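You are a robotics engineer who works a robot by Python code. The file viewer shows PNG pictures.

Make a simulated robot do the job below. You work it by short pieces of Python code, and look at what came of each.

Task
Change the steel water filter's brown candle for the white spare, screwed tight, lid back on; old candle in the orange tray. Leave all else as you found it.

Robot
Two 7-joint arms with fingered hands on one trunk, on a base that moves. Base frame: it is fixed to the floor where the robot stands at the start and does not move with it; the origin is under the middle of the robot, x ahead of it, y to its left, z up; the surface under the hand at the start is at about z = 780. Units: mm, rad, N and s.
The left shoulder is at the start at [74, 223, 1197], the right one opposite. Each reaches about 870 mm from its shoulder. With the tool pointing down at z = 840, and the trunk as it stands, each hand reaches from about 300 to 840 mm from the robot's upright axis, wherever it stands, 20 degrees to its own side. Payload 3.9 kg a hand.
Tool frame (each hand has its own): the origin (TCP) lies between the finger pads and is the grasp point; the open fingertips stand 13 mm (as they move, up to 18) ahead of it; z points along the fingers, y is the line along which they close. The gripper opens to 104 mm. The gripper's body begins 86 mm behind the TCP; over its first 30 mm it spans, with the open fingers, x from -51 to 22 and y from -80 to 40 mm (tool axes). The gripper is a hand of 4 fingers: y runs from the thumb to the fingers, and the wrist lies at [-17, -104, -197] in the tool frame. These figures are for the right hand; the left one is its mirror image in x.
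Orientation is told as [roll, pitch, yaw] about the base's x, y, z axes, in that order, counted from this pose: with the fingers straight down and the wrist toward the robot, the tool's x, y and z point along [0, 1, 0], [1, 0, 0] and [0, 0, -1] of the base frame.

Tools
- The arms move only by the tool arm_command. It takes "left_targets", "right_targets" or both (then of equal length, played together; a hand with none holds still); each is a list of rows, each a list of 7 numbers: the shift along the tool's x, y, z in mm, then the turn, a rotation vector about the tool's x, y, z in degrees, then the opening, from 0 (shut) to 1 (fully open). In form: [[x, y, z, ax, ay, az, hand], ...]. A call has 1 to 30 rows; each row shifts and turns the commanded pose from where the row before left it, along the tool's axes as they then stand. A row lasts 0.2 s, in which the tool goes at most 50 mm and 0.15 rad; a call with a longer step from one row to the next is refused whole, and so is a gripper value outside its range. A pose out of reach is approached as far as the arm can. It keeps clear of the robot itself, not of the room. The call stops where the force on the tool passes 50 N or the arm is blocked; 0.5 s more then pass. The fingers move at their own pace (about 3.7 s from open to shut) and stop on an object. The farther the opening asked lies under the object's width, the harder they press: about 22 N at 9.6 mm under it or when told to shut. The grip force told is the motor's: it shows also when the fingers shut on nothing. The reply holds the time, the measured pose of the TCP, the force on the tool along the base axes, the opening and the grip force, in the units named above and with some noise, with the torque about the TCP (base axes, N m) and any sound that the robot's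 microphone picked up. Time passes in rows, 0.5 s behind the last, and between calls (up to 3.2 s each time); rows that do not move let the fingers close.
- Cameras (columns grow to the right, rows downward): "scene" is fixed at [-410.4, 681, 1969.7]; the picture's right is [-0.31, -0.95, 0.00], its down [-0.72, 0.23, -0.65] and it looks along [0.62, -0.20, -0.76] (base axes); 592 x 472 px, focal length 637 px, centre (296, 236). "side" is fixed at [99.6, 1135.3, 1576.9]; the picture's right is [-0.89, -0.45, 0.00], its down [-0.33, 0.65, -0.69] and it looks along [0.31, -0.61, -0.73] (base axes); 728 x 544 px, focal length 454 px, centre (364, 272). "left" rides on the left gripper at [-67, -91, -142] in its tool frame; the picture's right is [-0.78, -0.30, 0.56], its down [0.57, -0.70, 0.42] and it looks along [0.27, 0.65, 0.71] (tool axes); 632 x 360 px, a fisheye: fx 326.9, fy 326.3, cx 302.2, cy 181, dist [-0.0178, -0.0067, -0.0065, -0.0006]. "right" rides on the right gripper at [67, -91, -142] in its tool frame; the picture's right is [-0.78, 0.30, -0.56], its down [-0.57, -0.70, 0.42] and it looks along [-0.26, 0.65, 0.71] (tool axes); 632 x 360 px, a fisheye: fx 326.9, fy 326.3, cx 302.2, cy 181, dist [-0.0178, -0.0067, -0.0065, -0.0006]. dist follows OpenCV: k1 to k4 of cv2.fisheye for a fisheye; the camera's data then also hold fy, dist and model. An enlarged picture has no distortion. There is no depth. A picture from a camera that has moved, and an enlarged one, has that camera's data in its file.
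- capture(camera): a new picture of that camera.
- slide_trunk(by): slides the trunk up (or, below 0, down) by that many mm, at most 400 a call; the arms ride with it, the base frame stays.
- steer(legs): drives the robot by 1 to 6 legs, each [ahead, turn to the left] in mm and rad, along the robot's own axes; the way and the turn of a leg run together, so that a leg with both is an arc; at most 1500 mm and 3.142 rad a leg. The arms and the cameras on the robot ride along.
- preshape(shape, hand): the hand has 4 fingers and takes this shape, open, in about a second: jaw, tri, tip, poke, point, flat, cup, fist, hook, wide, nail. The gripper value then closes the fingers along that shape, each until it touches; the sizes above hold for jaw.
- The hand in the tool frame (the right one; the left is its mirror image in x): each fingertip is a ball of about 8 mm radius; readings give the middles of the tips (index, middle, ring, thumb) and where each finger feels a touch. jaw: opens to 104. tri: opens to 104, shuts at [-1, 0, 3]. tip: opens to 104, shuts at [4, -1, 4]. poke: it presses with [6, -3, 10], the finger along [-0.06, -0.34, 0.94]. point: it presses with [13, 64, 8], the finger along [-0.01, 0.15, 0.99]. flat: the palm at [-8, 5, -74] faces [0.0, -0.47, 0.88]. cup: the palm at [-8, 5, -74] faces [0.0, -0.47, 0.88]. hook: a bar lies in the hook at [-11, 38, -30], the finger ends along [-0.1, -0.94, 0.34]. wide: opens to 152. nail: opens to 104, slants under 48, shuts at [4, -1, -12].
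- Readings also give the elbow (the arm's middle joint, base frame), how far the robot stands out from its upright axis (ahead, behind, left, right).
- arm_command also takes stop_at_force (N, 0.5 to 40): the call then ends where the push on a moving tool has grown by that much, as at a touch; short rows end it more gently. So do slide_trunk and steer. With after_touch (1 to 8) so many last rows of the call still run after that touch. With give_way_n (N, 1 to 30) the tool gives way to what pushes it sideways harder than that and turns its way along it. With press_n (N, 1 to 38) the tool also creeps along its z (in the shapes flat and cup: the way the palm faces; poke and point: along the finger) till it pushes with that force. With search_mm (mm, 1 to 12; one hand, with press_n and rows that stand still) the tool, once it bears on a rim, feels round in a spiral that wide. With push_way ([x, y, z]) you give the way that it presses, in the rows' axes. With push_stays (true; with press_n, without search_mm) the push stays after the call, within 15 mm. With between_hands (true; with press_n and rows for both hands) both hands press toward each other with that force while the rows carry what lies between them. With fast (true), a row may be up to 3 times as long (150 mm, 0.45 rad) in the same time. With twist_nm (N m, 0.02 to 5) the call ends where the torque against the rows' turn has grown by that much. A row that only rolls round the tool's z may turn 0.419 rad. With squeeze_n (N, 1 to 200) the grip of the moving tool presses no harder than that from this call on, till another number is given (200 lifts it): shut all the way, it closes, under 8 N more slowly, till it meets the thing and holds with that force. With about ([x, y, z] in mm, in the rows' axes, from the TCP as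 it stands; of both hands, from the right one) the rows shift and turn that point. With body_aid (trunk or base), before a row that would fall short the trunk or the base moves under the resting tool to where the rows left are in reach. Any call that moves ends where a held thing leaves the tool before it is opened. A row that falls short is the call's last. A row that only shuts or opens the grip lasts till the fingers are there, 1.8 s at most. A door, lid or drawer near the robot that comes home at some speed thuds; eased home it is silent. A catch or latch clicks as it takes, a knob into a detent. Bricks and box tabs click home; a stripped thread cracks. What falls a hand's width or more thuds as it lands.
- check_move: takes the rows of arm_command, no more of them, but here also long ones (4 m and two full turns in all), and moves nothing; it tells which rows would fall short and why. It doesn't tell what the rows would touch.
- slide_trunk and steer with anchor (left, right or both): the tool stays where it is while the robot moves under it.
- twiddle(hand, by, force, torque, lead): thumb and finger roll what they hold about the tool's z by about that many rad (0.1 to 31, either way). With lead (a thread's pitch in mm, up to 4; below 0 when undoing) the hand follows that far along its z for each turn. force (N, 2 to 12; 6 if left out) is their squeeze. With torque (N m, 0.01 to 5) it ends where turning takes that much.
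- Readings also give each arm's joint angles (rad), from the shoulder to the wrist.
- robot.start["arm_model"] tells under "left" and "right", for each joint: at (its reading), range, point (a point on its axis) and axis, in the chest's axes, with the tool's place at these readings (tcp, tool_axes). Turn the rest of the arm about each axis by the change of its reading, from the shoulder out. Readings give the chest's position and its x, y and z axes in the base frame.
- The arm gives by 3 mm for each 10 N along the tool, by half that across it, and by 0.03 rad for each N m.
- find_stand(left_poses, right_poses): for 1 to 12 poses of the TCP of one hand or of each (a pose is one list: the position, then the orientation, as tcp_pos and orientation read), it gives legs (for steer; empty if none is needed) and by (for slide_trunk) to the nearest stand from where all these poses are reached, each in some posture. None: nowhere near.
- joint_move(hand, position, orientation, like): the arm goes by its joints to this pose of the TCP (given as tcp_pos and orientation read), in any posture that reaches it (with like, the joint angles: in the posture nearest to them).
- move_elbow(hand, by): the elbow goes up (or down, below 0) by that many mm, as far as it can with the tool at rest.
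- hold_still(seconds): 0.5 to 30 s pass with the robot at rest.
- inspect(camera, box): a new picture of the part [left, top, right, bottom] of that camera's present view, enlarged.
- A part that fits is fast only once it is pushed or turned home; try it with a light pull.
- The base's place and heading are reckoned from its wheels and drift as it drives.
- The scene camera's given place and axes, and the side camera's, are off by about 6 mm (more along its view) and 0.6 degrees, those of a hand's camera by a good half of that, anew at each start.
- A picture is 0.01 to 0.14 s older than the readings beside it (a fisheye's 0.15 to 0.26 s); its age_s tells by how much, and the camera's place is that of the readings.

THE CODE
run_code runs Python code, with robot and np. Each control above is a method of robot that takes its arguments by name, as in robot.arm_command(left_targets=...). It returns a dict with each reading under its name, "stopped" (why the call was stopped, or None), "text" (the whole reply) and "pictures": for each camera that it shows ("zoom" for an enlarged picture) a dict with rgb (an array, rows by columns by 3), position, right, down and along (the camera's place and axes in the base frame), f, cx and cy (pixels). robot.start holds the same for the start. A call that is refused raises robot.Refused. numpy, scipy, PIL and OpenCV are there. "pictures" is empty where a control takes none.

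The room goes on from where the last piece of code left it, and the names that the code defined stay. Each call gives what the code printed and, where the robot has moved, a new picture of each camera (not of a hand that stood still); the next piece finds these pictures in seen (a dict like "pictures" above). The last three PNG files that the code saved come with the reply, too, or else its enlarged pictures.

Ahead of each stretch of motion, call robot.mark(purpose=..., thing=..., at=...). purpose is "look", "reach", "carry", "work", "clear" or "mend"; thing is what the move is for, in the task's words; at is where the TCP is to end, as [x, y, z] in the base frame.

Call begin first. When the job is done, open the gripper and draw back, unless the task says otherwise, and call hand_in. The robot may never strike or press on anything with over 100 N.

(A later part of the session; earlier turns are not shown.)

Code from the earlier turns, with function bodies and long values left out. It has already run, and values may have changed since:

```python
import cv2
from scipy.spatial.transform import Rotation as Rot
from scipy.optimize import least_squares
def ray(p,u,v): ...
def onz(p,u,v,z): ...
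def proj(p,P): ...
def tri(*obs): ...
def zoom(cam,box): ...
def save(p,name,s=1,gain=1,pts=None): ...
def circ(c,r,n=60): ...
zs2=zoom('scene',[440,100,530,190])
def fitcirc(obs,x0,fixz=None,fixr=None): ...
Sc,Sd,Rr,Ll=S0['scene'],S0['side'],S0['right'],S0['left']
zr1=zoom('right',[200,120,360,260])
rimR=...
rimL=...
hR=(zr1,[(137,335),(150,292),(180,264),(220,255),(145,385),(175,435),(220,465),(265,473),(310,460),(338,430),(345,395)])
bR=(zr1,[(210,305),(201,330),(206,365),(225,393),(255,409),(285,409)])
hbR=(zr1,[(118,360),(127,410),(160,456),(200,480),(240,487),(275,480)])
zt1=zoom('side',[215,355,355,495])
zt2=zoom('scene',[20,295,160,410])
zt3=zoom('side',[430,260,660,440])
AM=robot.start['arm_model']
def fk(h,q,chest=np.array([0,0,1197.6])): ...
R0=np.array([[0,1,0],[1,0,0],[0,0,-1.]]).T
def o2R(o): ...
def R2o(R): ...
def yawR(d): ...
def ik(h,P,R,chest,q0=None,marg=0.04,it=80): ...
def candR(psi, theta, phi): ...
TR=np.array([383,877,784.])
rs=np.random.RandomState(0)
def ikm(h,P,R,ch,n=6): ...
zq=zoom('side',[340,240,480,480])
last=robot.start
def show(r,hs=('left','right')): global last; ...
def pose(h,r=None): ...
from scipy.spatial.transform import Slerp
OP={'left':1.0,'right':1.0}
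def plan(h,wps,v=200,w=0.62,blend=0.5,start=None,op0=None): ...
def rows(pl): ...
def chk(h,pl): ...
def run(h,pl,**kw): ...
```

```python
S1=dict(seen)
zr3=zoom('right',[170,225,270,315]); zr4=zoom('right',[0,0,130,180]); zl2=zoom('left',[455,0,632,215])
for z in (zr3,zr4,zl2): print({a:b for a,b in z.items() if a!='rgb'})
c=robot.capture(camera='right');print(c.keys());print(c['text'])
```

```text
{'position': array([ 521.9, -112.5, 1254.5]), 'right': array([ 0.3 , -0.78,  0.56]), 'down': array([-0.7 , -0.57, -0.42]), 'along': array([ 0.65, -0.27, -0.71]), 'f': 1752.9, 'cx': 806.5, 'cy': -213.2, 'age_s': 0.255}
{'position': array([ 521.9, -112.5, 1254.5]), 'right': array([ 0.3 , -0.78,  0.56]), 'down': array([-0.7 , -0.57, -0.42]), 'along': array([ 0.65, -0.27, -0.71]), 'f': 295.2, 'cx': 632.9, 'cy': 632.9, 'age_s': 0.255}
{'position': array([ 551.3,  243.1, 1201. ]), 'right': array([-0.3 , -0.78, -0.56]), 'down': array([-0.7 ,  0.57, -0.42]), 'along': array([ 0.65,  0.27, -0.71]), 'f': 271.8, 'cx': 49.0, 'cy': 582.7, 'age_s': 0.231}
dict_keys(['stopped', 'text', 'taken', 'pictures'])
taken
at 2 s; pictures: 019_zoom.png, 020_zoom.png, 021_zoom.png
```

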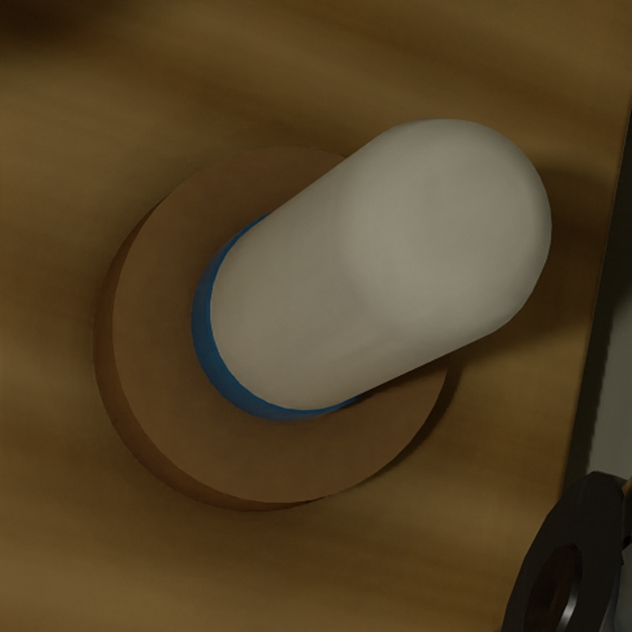

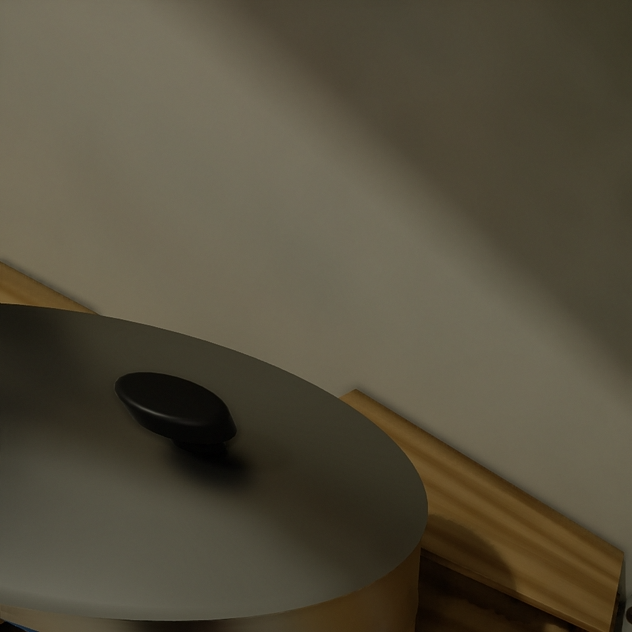

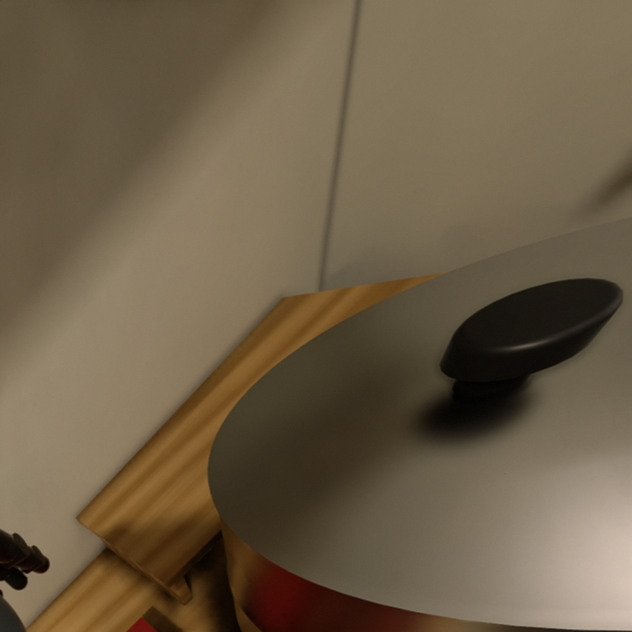

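```python
print('knob',tri((zr4,174,401),(zl2,532,316)))
rimR2=(zr4,[(0,303),(100,315),(200,340),(300,378),(380,425),(420,475),(428,510),(410,555),(350,592),(250,616),(150,621),(50,613)])
rimL2=(zl2,[(630,218),(540,240),(440,275),(350,318),(260,378),(220,425),(208,470),(222,520),(270,565),(350,599),(450,620)])
print('rim',fitcirc([rimR2,rimL2],[620,80,1050,103]))
print('rimR',fitcirc([rimR2,rimR],[620,80,1050,103])[0],'rimL',fitcirc([rimL2,rimL],[620,80,1050,103])[0])
hR2=(zr3,[(113,325),(125,260),(165,197),(230,155),(290,146),(125,400),(165,460),(225,495),(285,503),(350,488),(410,442),(443,385)])
bR2=(zr3,[(240,236),(217,270),(210,310),(220,355),(250,392),(300,410),(335,406)])
hbR2=(zr3,[(93,345),(103,405),(140,465),(200,503),(250,511),(105,280)])
print('holder',fitcirc([hR,hR2],[670,-200,800,45]));print('blue',fitcirc([bR,bR2],[670,-200,810,25]));print('hb',fitcirc([hbR,hbR2],[670,-200,780,45]))
print('top',tri((zr3,457,222),(zr1,392,238)),tri((zr3,457,222),(zs2,334,118)))
for nm,ob in dict(rr=[(S1['right'],291,94),(Rr,328,47),(zl2,283,297)],rf=[(S1['right'],275,185),(Rr,323,116)],lr=[(S1['left'],334,105),(Ll,287,43)]).items():print(nm,tri(*ob),onz(*ob[0],892))
pl=plan('right',[([628,84,1130],yawR(25),0.6)])
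chk('right',pl)
```

```text
knob (array([ 627.39,   84.34, 1078.38]), [0.7, 0.7])
rim (array([ 628.23,   85.13, 1043.79,  102.62]), array([-0.4, -0.2, -1.6, -1.3,  1.6, -0.3, -0.9, -0.2, -0.8, -0.4,  0.1,  0.2, -0.4,  1.1,  1. , -0.3,  0.8,  0.9, -0.8, -0.2,  0.9,  0.8,  0.2]))
rimR [ 628.03   83.82 1044.58  101.87] rimL [ 627.95   86.03 1045.01  101.63]
holder (array([ 679.66, -207.63,  802.08,   44.73]), array([-0.2,  0.1,  0.3,  0.1, -0.4,  0.4,  0.1, -0.2,  0.1,  0.6, -0.6, -0.5, -0.3, -0. ,  0.2,  0. ,  0.1,  0.4,  0.1, -0.2, -0. , -0.1, -0.1]))
blue (array([ 680.29, -207.87,  812.62,   24.94]), array([ 0.3, -0.2,  0. ,  0.4, -0.1, -0.4, -0. ,  0. , -0.2, -0.1,  0. ,  0.1,  0.3]))
hb (array([ 679.17, -207.56,  783.47,   43.88]), array([-0.1,  0.2,  0.1, -0.2, -0.2,  0.3, -0.1, -0. ,  0.1,  0.1, -0.2,  0. ]))
top (array([ 677.26, -206.31,  907.64]), [0.7, 0.7]) (array([ 676.33, -208.63,  906.44]), [1.9, 1.9])
rr (array([1004.37, -160.43,  897.67]), [1.0, 1.8, 2.6]) [1010.66 -160.51  892.  ]
rf (array([ 811.86, -210.5 ,  894.62]), [0.1, 0.1]) [ 813.97 -211.11  892.  ]
lr (array([905.74, 265.98, 899.39]), [0.5, 0.5]) [914.46 267.08 892.  ]
10 rows: every row is in reach
right fingertips at the last pose, as now bent (base frame): [[677.0, 121.0, 1128.0], [688.0, 100.0, 1127.0], [698.0, 78.0, 1131.0], [574.0, 59.0, 1130.0]]
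at 2 s; pictures: scene, side
```

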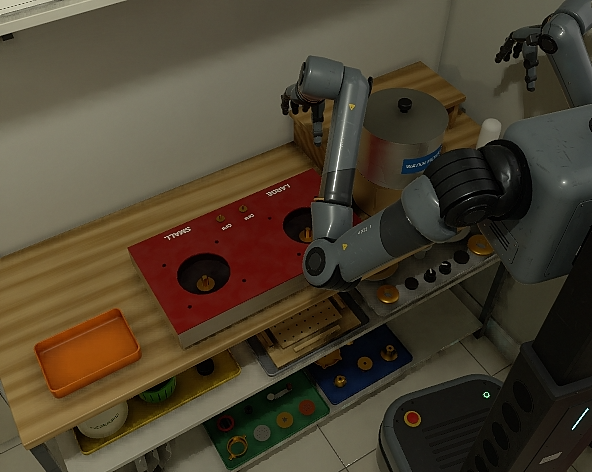

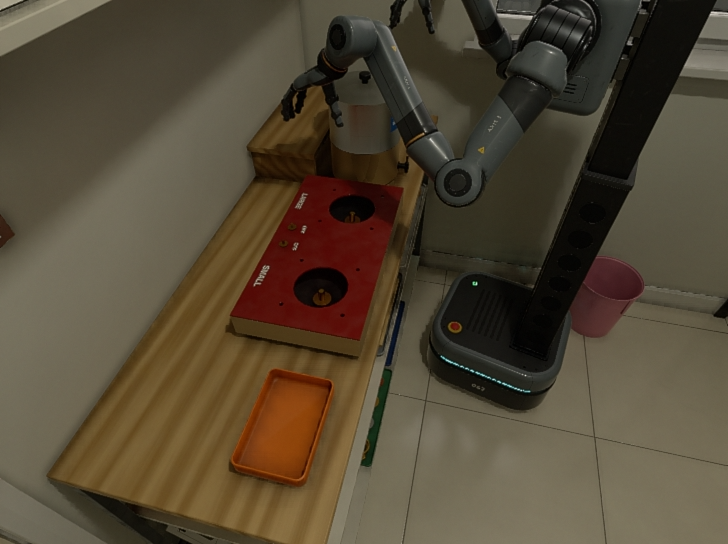

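```python
robot.mark(purpose='reach',thing="water filter's lid",at=[628,84,1078])
show(robot.preshape(shape='tri',hand='right'),('right',))
pl=plan('right',[([627.7,84.5,1125],yawR(25),0.56),([627.7,84.5,1104],None,None,100)])
r=run('right',pl)
```

```text
t 3.4 stopped None chest [107.1, -0.9, 1267.4] base [106.9, 1.3, 0.005] out [613.0, 235.0, 466.0, 360.0]
right pos [612.8, -180.0, 1110.7] ori [-0.1  0.   0. ] F [-0.2, -0.3, -0.2] T [0.04, 0.01, 0.0] w 104.0 ff 0.1
   tips [[12.2, 59.4, 2.4], [-11.6, 60.0, 4.4], [-29.7, -7.2, -51.9], [-0.2, -59.8, 0.9]] q [0.415, 0.311, -0.239, 2.32, 0.201, -2.007, 0.508] elbow [327.8, -293.3, 1026.1]
t 5.9 stopped None chest [107.4, -0.8, 1266.9] base [106.9, 1.3, 0.005] out [613.0, 235.0, 467.0, 311.0]
right pos [626.7, 85.3, 1104.2] ori [-0.2  0.2 25.2] F [-0.5, 0.3, 0.0] T [0.01, -0.01, 0.01] w 58.3 ff 0.0
   tips [[9.9, 37.2, 3.8], [-11.2, 37.1, 3.6], [-29.5, -6.8, -54.0], [0.0, -36.8, 3.7]] q [0.878, 0.258, -0.782, 1.965, 0.464, -1.742, 0.801] elbow [426.8, -239.3, 1103.0]
   right joints allow a turn about the tool's z of [0.524, -3.142]
at 6 s; pictures: scene, right, side
```

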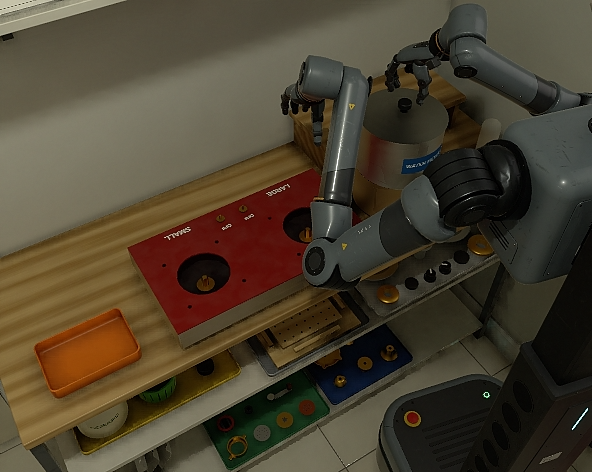

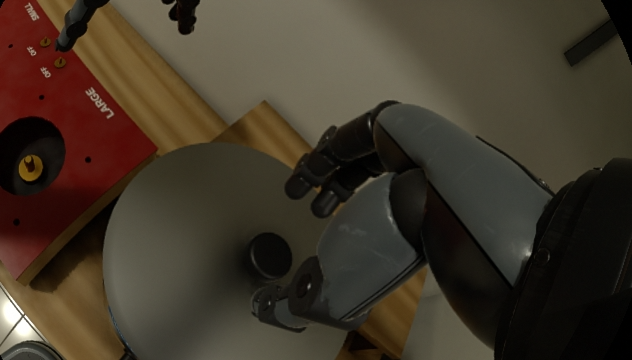

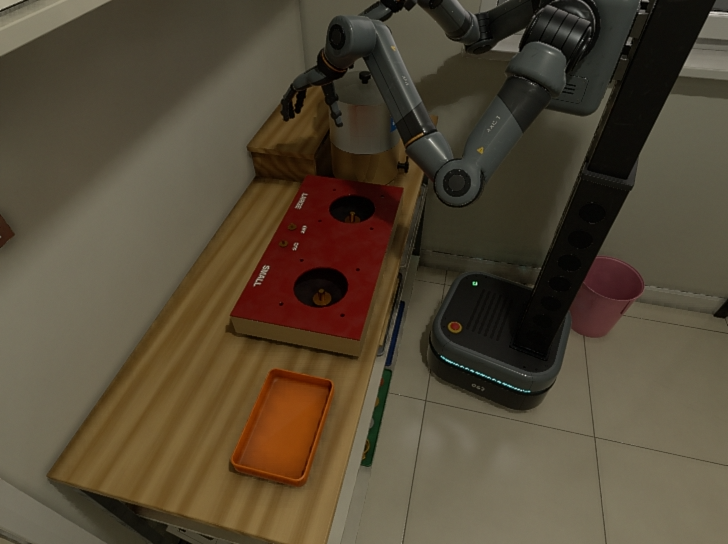

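```python
S2=dict(seen)
zr5=zoom('right',[215,150,385,330])
def tipsW(h,r=None):
    r=r or last;P,R=pose(h,r);return np.array(r[h+'_fingertips'])@R.T+P
def ball(p,c,r=8,n=24):
    d=c-p['position'];d/=np.linalg.norm(d);a=np.cross(d,[0,0,1.]);a/=np.linalg.norm(a);b=np.cross(d,a);t=np.linspace(0,6.283,n)
    return c+r*(np.outer(np.cos(t),a)+np.outer(np.sin(t),b))
save(zr5,'a.png',gain=2.2,pts=np.vstack([circ([627.7,84.5,1077],16),circ([627.7,84.5,1066],16)]+[ball(zr5,t) for t in tipsW('right')]))
zl3=zoom('left',[540,0,632,90])
save(zl3,'b.png',gain=1.8,pts=np.vstack([circ([627.7,84.5,1077],16),circ([627.7,84.5,1066],16)]+[ball(zl3,t) for t in tipsW('right')]))
```

```text
at 6 s; pictures: a.png, b.png
```

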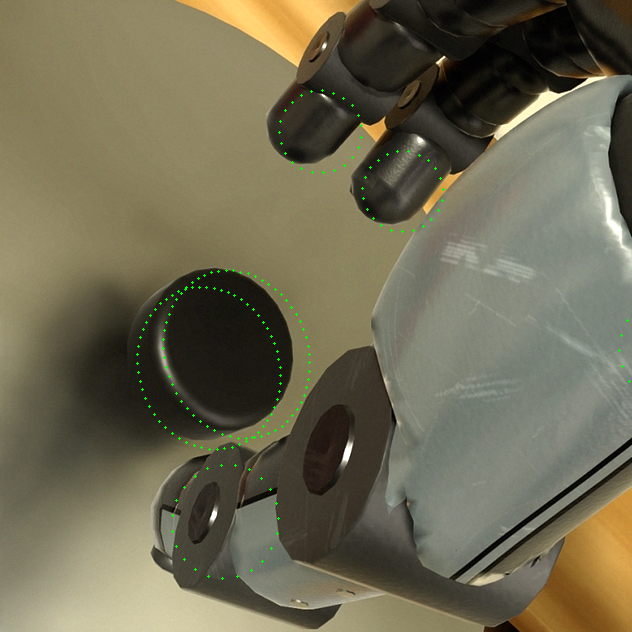

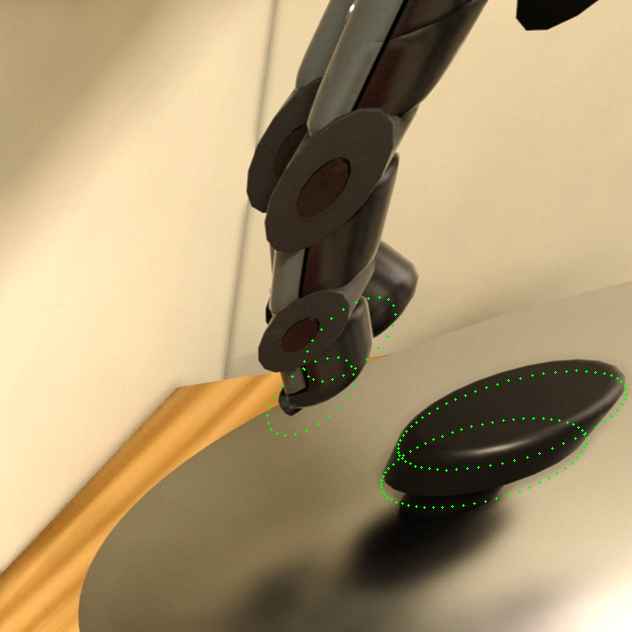

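```python
pl=plan('right',[([627.5,85,1075],yawR(25),0.45,80)],blend=0.3)
rw=rows(pl)+[[0,0,0,0,0,0,0.0],[0,0,0,0,0,0,0.0],[0,0,0,0,0,0,0.0]]
r=robot.arm_command(right_targets=rw,squeeze_n=16);OP['right']=0;show(r,('right',))
LIDGRIP=r
```

```text
t 9.2 stopped None chest [107.3, -0.6, 1266.9] base [106.9, 1.3, 0.005] out [613.0, 235.0, 467.0, 317.0]
right pos [630.3, 84.7, 1077.1] ori [ 0.3 -0.2 25.2] F [0.1, 0.8, 0.0] T [0.01, -0.03, 0.0] w 21.9 ff 13.9
   tips [[8.7, 17.9, 4.1], [-10.8, 18.2, 3.7], [-30.1, -7.1, -61.7], [0.2, -21.5, 3.5]] q [0.82, 0.276, -0.819, 1.958, 0.424, -1.67, 0.799] elbow [418.0, -250.0, 1093.3]
   left_mean force [-0.11, 0.2, -0.2]
   right_mean force [0.64, 0.58, -0.13]
   right_touch [[4.8, 13.1, 5.3], [-8.4, 12.3, 3.8], None, [-1.4, -15.5, 2.9]]
   right joints allow a turn about the tool's z of [0.698, -3.665]
at 9 s; pictures: scene, right, side
```

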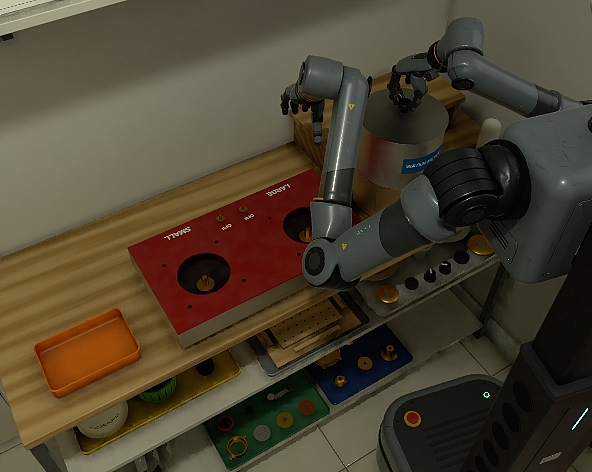

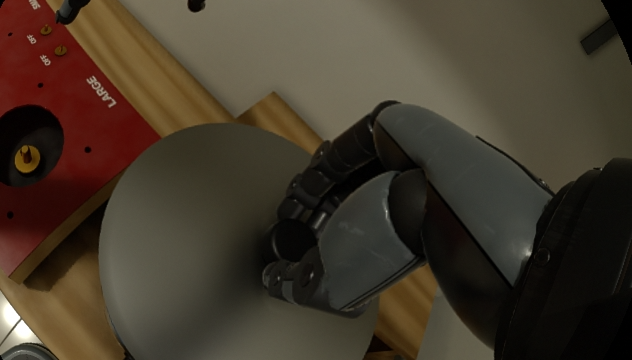

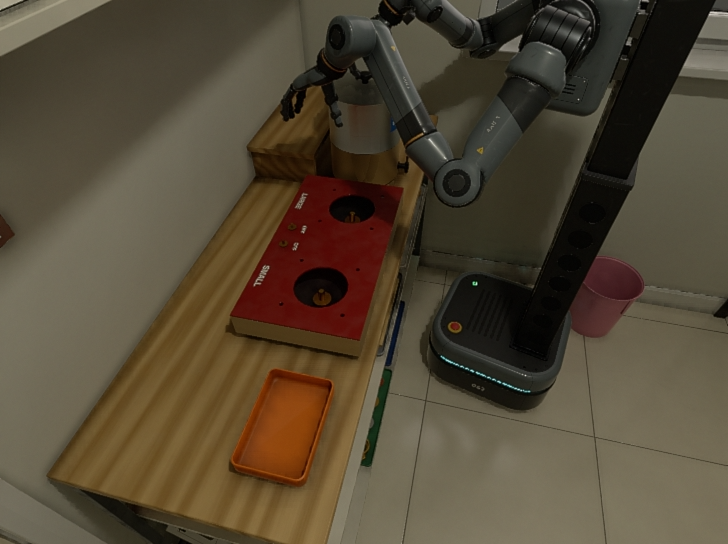

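```python
S3=dict(seen); zlid0=zoom('right',[90,110,390,360])
robot.mark(purpose='carry',thing="water filter's lid",at=[868,-60,930])
P,R=pose('right')
pl=plan('right',[(P+[0,0,15],None,0,45),(P+[0,0,48],None,0,110)],blend=0.3)
r=run('right',pl)
zd2=zoom('side',[310,40,430,130]); zs3=zoom('scene',[345,55,475,160])
```

```text
t 10.5 stopped None chest [107.4, -0.7, 1266.9] base [106.9, 1.3, 0.005] out [613.0, 235.0, 467.0, 306.0]
right pos [627.7, 85.9, 1123.7] ori [ 0.3 -0.2 25.2] F [0.1, -0.2, -2.3] T [-0.01, 0.0, 0.0] w 21.2 ff 16.1
   tips [[8.7, 17.9, 4.1], [-10.8, 18.2, 3.7], [-29.8, -5.2, -65.1], [-0.2, -20.4, 3.3]] q [0.904, 0.244, -0.747, 1.963, 0.483, -1.77, 0.794] elbow [435.4, -234.6, 1109.2]
   right_touch [[4.7, 13.4, 5.3], [-9.8, 13.2, 5.0], None, [-0.3, -15.2, 2.6]]
   right joints allow a turn about the tool's z of [0.524, -2.967]
at 11 s; pictures: scene, right, side, 032_zoom.png, 034_zoom.png, 035_zoom.png
```

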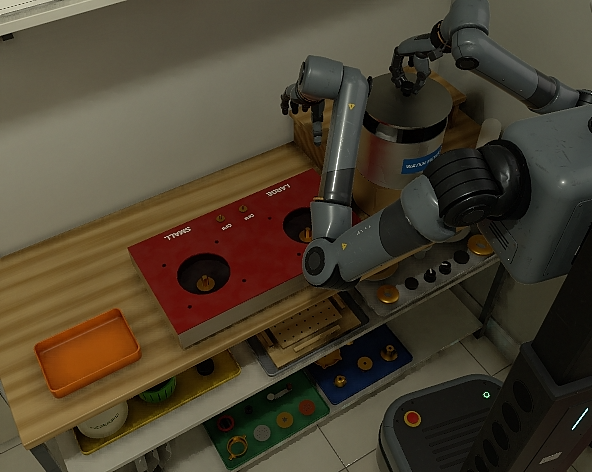

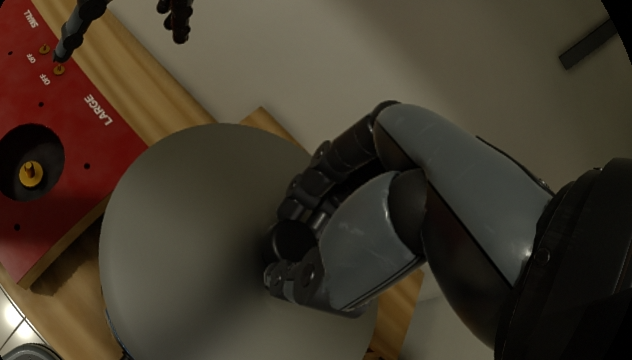

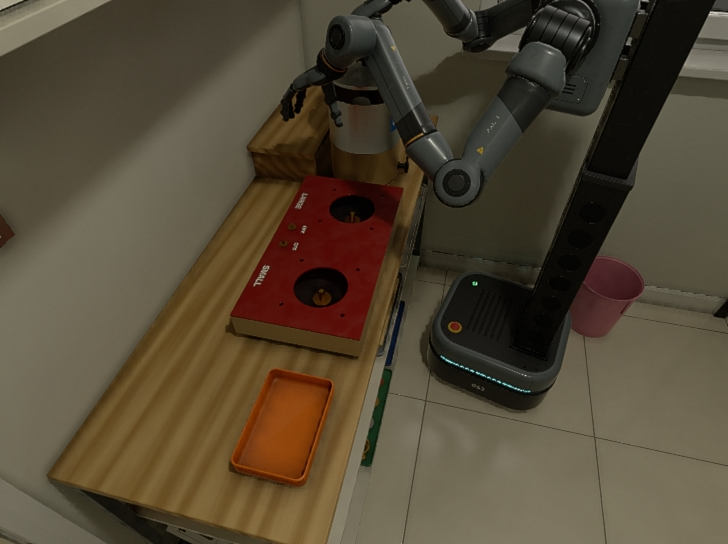

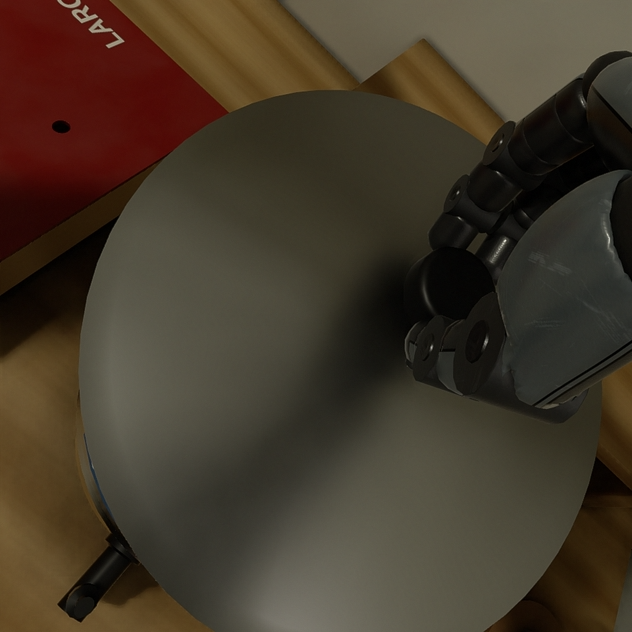

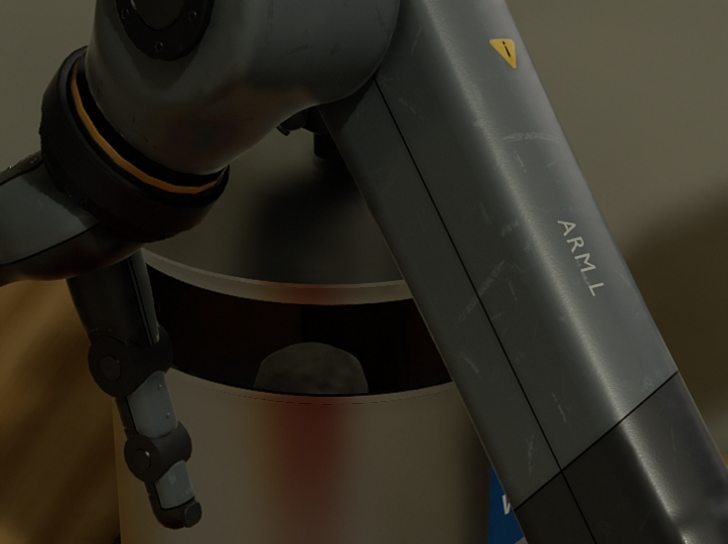

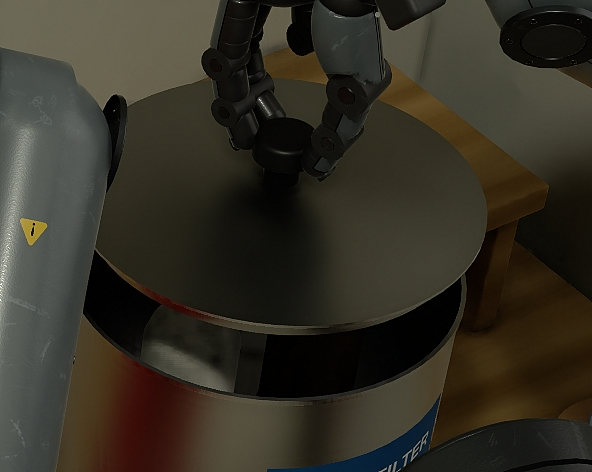

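```python
o,d=ray(seen['right'],565,62);u=np.array([.972,.235,0]);print('bracket low end',o+d*((np.array([1015,-158,0])-o)@u)/(d@u))
pl=plan('right',[([815,-60,1115],yawR(18),0,230),([865,-69,1010],yawR(15),0,200),([865,-69,958],None,0,130)],blend=0.6)
chk('right',pl)
r=run('right',pl)
```

```text
bracket low end [ 964.72   49.99 1308.17]
14 rows: every row is in reach
right fingertips at the last pose, as now bent (base frame): [[881.0, -59.0, 955.0], [886.0, -77.0, 955.0], [868.0, -101.0, 1024.0], [845.0, -77.0, 956.0]]
t 14.3 stopped None chest [108.9, -0.0, 1267.3] base [106.9, 1.3, 0.005] out [818.0, 235.0, 467.0, 327.0]
right pos [866.5, -71.5, 959.8] ori [ 0.1  0.2 14.6] F [0.4, -0.3, -3.3] T [-0.02, -0.05, -0.01] w 21.0 ff 16.1
   tips [[8.7, 17.9, 4.1], [-10.8, 18.2, 3.7], [-29.8, -5.2, -65.1], [0.5, -20.9, 3.3]] q [0.963, 0.302, -0.665, 1.03, 0.559, -1.065, 0.422] elbow [447.9, -246.5, 1129.4]
   right_touch [[5.8, 14.0, 5.0], [-8.7, 13.1, 3.6], None, [-0.1, -15.0, 2.5]]
   right joints allow a turn about the tool's z of [1.047, -0.698]
at 14 s; pictures: scene, right, side
```

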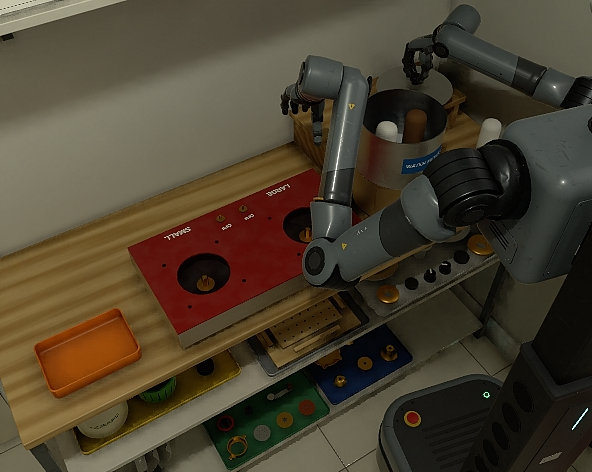

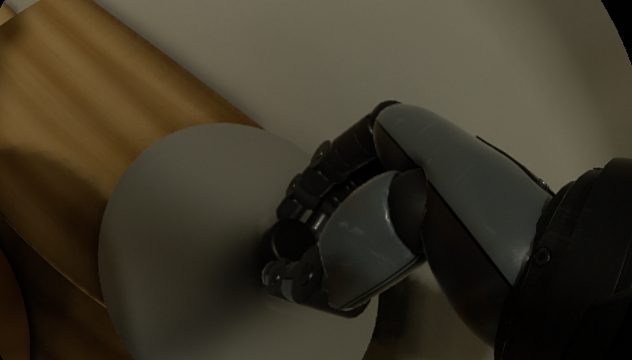

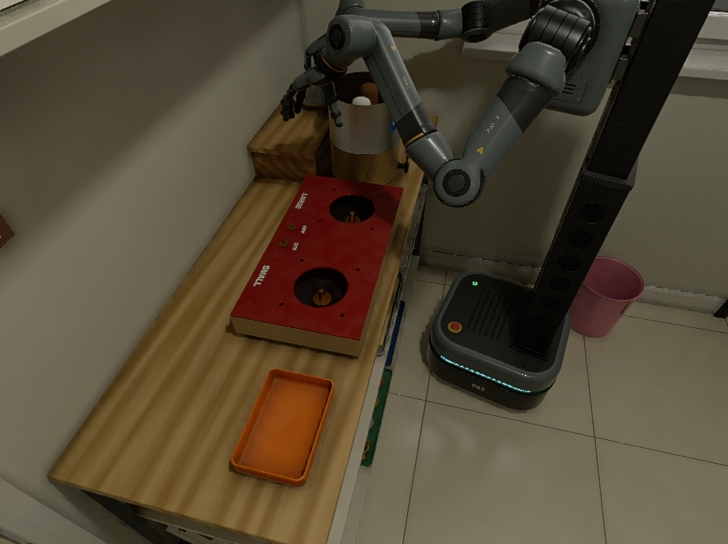

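```python
r=robot.arm_command(right_targets=[[0,0,4,0,0,0,0]]*3+[[0,0,2,0,0,0,0]]*12,stop_at_force=2.0);show(r,('right',))
zs4=zoom('scene',[355,80,455,170]); zd3=zoom('side',[320,60,410,130]); zl4=zoom('left',[465,10,632,200])
```

```text
t 16.9 stopped stopped in row 10 (right hand): the force on the tool changed by as much as was asked; the commanded pose now lies on the row's line, as far along as the tool got chest [108.7, -0.0, 1267.3] base [106.9, 1.3, 0.005] out [818.0, 235.0, 467.0, 324.0]
right pos [865.2, -70.3, 936.3] ori [ 0.1  0.1 14.6] F [0.9, 0.5, -1.1] T [0.06, -0.04, 0.0] w 20.9 ff 15.3
   tips [[8.7, 17.9, 4.1], [-10.8, 18.2, 3.7], [-29.8, -5.2, -65.1], [-1.0, -20.2, 3.0]] q [0.946, 0.284, -0.677, 0.99, 0.545, -1.014, 0.421] elbow [443.0, -245.3, 1124.6]
   right_touch [[4.7, 12.3, 5.2], [-8.3, 12.5, 3.0], None, [-1.3, -15.8, 3.0]]
   right joints allow a turn about the tool's z of [1.047, -0.698]
   stopped in row 10 (right hand) the force on the tool changed by as much as was asked; the commanded pose now lies on the row's line, as far along as the tool got
at 17 s; pictures: scene, right, side, 041_zoom.png, 042_zoom.png, 043_zoom.png
```

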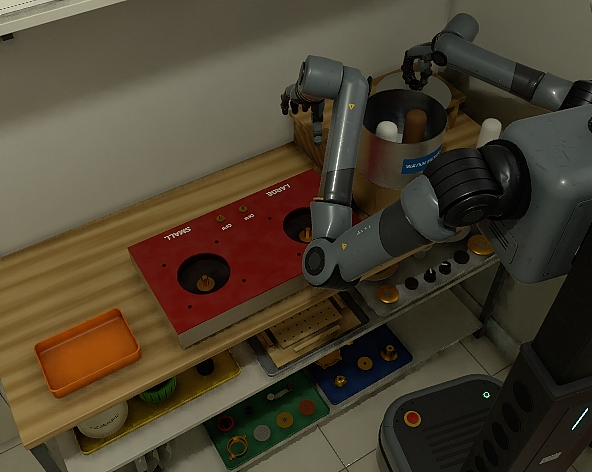

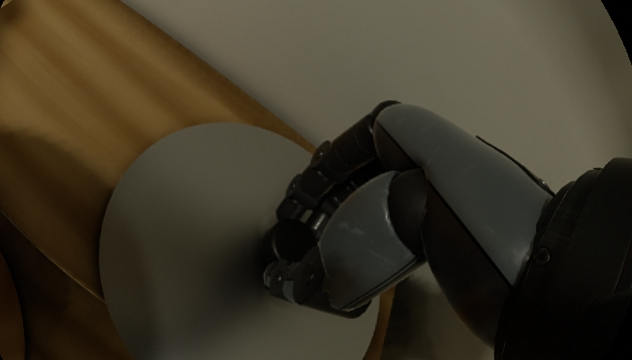

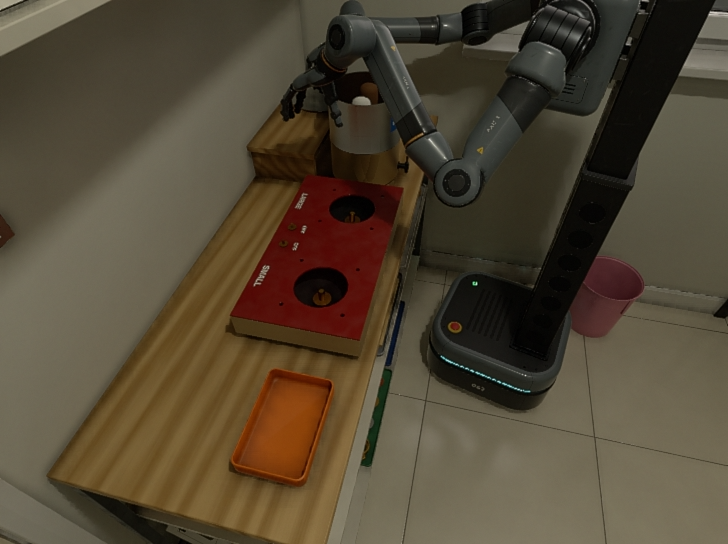

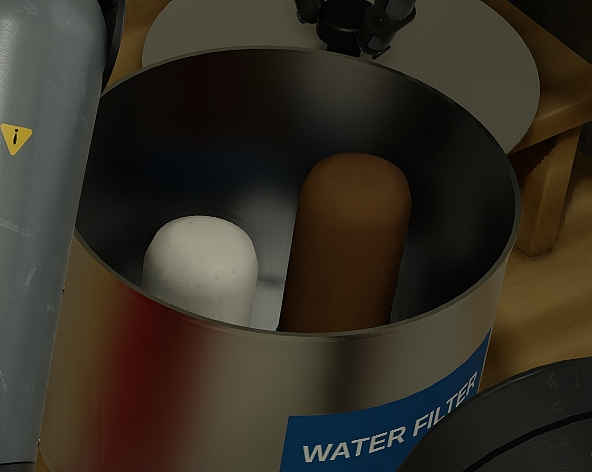

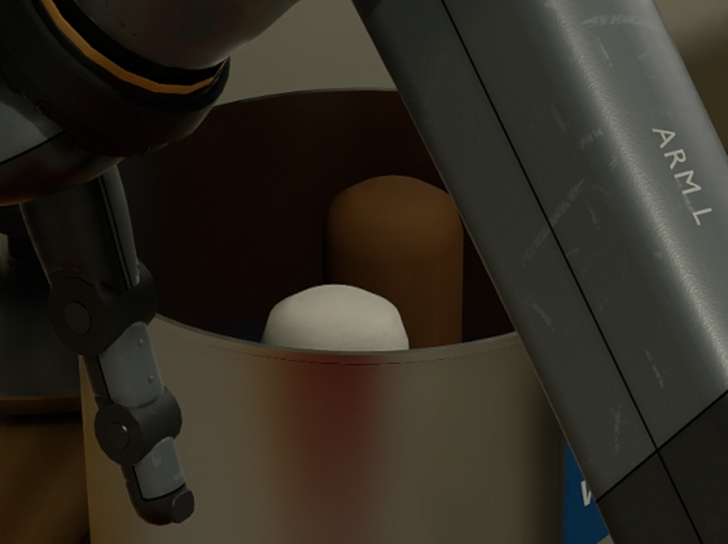

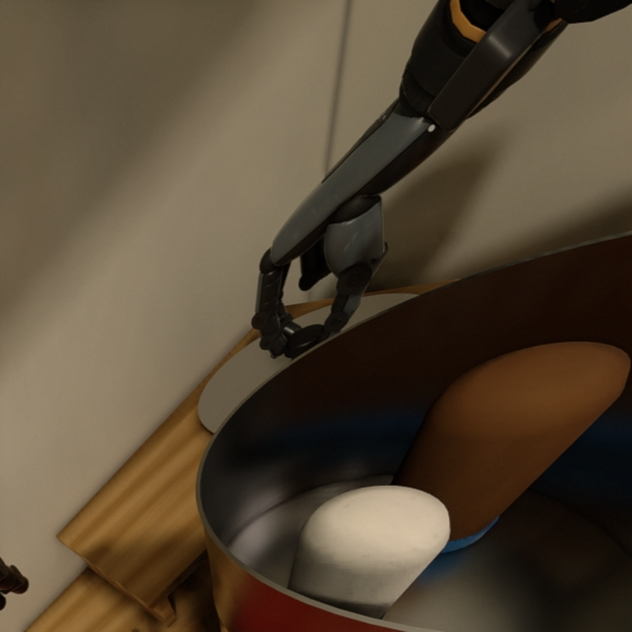

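```python
LIDPARK=last
def sdf_c(X,c,top,r=25,rc=18):
    a=np.linalg.norm(X[:,:2]-c,axis=1)-(r-rc);b=X[:,2]-(top-rc)
    return np.hypot(np.maximum(a,0),np.maximum(b,0))+np.minimum(np.maximum(a,b),0)-rc
def fitcand(obs,x0,r=25,rc=18):
    def f(x):
        out=[]
        for p,pts in obs:
            for u,v in pts:
                o,d=ray(p,u,v);t0=(np.array([x[0],x[1]])-o[:2])@d[:2]/(d[:2]@d[:2])
                out.append(sdf_c(o+np.outer(t0+np.linspace(-50,50,401),d),x[:2],x[2],r if len(x)<4 else x[3],rc if len(x)<5 else x[4]).min())
        return out
    s=least_squares(f,x0,diff_step=1e-4);return s.x,np.round(s.fun,1)
bS_=(zs4,[(278,325),(290,255),(300,195),(318,163),(350,152),(385,160),(405,178),(411,205),(402,260),(392,315)])
bD_=(zd3,[(328,275),(327,230),(338,198),(365,181),(395,175),(430,183),(462,240),(462,330)])
bL_=(zl4,[(400,475),(425,420),(450,384),(500,355),(570,341),(615,347),(630,368),(615,400),(560,455),(505,510)])
wS_=(zs4,[(143,275),(150,243),(168,221),(200,215),(235,225),(255,250),(257,275),(251,320)])
wD_=(zd3,[(263,335),(273,308),(300,292),(335,284),(370,291),(395,307),(408,340)])
wL_=(zl4,[(290,580),(298,540),(315,510),(350,490),(390,485),(430,494),(450,522),(440,552),(390,610)])
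print('brown',fitcand([bS_,bD_,bL_],[640,40,1030,25,18]));print('white',fitcand([wS_,wD_,wL_],[610,120,1030,25,18]))
print('brownL',fitcand([bL_],[640,40,1030])[0],'whiteL',fitcand([wL_],[610,120,1030])[0])
sp1=(zr1,[(215,298),(275,245),(335,193),(365,182),(449,265),(437,302),(380,345),(300,403)])
sp2=(zr3,[(270,214),(330,168),(390,130),(440,118),(490,130),(535,172),(552,230),(538,285),(500,330),(430,365),(360,396)])
print('spare',fitcand([sp1,sp2],[680,-208,910,25,18]))
zs5=zoom('scene',[360,105,405,145]); zl5=zoom('left',[465,40,560,140])
```

```text
brown (array([ 639.43,   39.33, 1031.77,   24.73,   21.79]), array([ 0.6,  0.3,  0.3, -0.7, -2.5, -2.6, -1.1, -0.2,  0.6,  1. , -2.1, -1.1,  0.6, -0.1,  0.3,  1. ,  0.2,  0.8, -0.2,  1. ,  2.5,  2.1,  0.6,  0.7,  0.3,
       -0.5, -0.8, -1.1]))
white (array([ 620.39,  123.39, 1030.75,   25.34,   20.53]), array([-0.6, -1.1, -1.1, -3. , -2.5, -1.1, -0.3,  0.2, -1. ,  0.7, -0.1,  0.6,  1.2,  2.2,  1.2,  1. ,  1.3,  1.5,  1.7,  0.9,  0.3, -0.8, -0.8, -0.5]))
brownL [ 641.48   36.8  1028.93] whiteL [ 619.85  126.39 1034.05]
spare (array([ 678.5 , -207.39,  916.27,   24.93,   21.55]), array([ 0.8,  0.1, -0.4, -0.2, -0.3,  0.2, -0.5, -0.2, -0. ,  0.3, -0.4, -0.2, -0.1,  0.1,  0.5,  0.2,  0.2,  0.2, -0.2]))
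at 17 s; pictures: 045_zoom.png, 046_zoom.png
```

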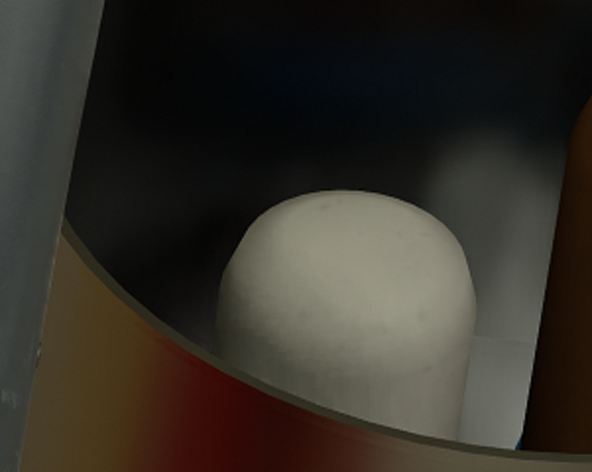

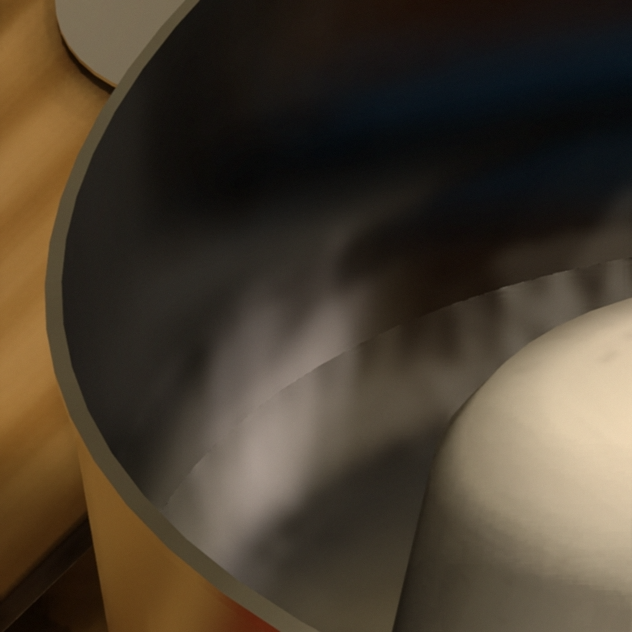

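```python
robot.mark(purpose='clear',thing="water filter's lid",at=[865,-70,975])
r=robot.arm_command(right_targets=[[0,0,0,0,0,0,0.5]]);OP['right']=0.5;show(r,('right',))
P,R=pose('right')
pl=plan('right',[(P+[0,0,50],None,0.55,130),([700,-195,985],yawR(20),0.58,230),([679,-207.5,950],None,0.58,130)],blend=0.5)
chk('right',pl)
robot.mark(purpose='reach',thing="white spare candle",at=[679,-207.5,950])
r=run('right',pl)
```

```text
t 18.5 stopped None chest [108.5, -0.0, 1267.3] base [106.9, 1.3, 0.005] out [828.0, 235.0, 467.0, 323.0]
right pos [863.5, -70.4, 936.6] ori [ 0.1  0.1 14.6] F [0.1, -0.2, 0.2] T [0.01, -0.01, -0.02] w 51.4 ff 0.0
   tips [[10.0, 34.0, 3.6], [-10.7, 34.4, 4.3], [-30.5, -6.5, -54.9], [0.0, -34.6, 3.5]] q [0.948, 0.284, -0.675, 0.988, 0.546, -1.016, 0.419] elbow [441.9, -246.9, 1124.3]
   left_mean force [-0.04, 0.16, 0.0]
   right_mean force [-0.13, 0.04, -0.49]
   right joints allow a turn about the tool's z of [1.047, -0.698]
11 rows: every row is in reach
right fingertips at the last pose, as now bent (base frame): [[710.0, -188.0, 946.0], [717.0, -207.0, 946.0], [685.0, -239.0, 1005.0], [648.0, -221.0, 947.0]]
t 20.4 stopped stopped in row 8 (right hand): the arm was blocked (forearm on something outside); the commanded pose is now the measured one chest [108.2, 1.4, 1266.7] base [106.9, 1.3, 0.005] out [748.0, 235.0, 468.0, 410.0]
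right pos [782.6, -130.6, 991.5] ori [-0.2 -0.5 17.6] F [-0.4, 0.1, 1.1] T [-0.03, 0.02, 0.03] w 60.3 ff 0.0
   tips [[9.5, 37.4, 4.3], [-11.4, 38.2, 4.0], [-31.0, -6.9, -53.7], [0.6, -39.0, 2.8]] q [0.665, 0.532, -0.534, 1.616, 0.565, -1.274, 0.403] elbow [386.6, -333.0, 1089.9]
   right joints allow a turn about the tool's z of [2.094, -1.571]
   the right forearm leant on something, up to 38 N 
   stops so far 1
   stopped in row 8 (right hand) the arm was blocked (forearm on something outside); the commanded pose is now the measured one
at 20 s; pictures: scene, right, side
```

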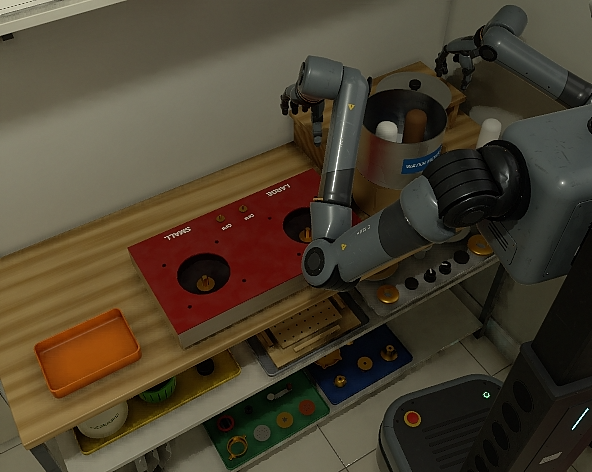

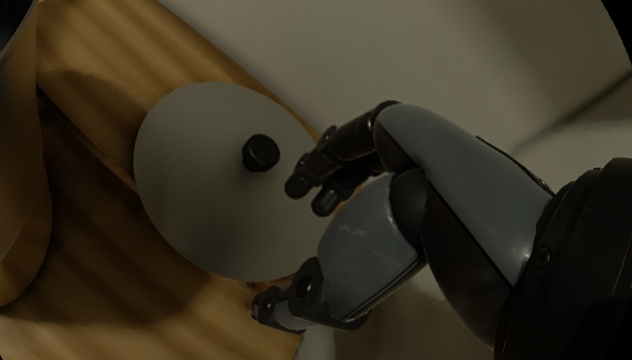

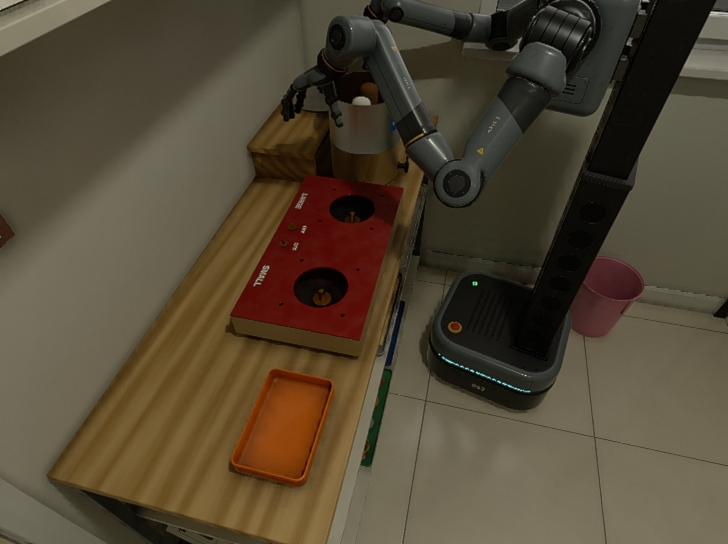

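```python
print(r['text'])
zw=zoom('side',[430,0,560,90]); zw2=zoom('scene',[470,0,592,130]); zw3=zoom('left',[440,0,632,120])
```

```text
t: 20.4
left_tcp_pos: [642.6, 311.1, 1058.3]
left_orientation: [-0.002, 0.001, 0.003]
left_ft_force: [-0.9, -0.6, -0.1]
left_torque: [0.0, 0.02, -0.01]
left_width: 103.9
left_finger_force: 0.0
left_shape: jaw
left_fingertips: [[-11.7, 58.9, 2.6], [10.9, 59.4, 4.0], [35.0, 60.2, 0.5], [0.8, -60.5, 1.6]]
left_joint angles: [0.204, 0.634, 0.0, 2.203, 0.534, -1.662, 0.408]
left_elbow: [266.9, 389.8, 1046.4]
right_tcp_pos: [782.6, -130.6, 991.5]
right_orientation: [-0.004, -0.009, 0.308]
right_ft_force: [-0.4, 0.1, 1.1]
right_torque: [-0.03, 0.02, 0.03]
right_width: 60.3
right_finger_force: 0.0
right_shape: tri
right_fingertips: [[9.5, 37.4, 4.3], [-11.4, 38.2, 4.0], [-31.0, -6.9, -53.7], [0.6, -39.0, 2.8]]
right_joint angles: [0.665, 0.532, -0.534, 1.616, 0.565, -1.274, 0.403]
right_elbow: [386.6, -333.0, 1089.9]
right joints allow a turn about the tool's z of: [2.094, -1.571]
the right forearm leant on something, up to 38 N
trunk travel left (down, up): [-720.0, 220.0]
robot x, y, heading: [106.9, 1.3, 0.005]
stands out: [748.0, 235.0, 468.0, 410.0]
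chest position: [108.2, 1.4, 1266.7]
chest axes: [[1.0, 0.0006, 0.0001], [-0.0006, 1.0, -0.0016], [-0.0001, 0.0016, 1.0]]
stops so far: 1
stopped in row 8 (right hand): the arm was blocked (forearm on something outside); the commanded pose is now the measured one
at 20 s; pictures: 051_zoom.png, 052_zoom.png, 053_zoom.png
```

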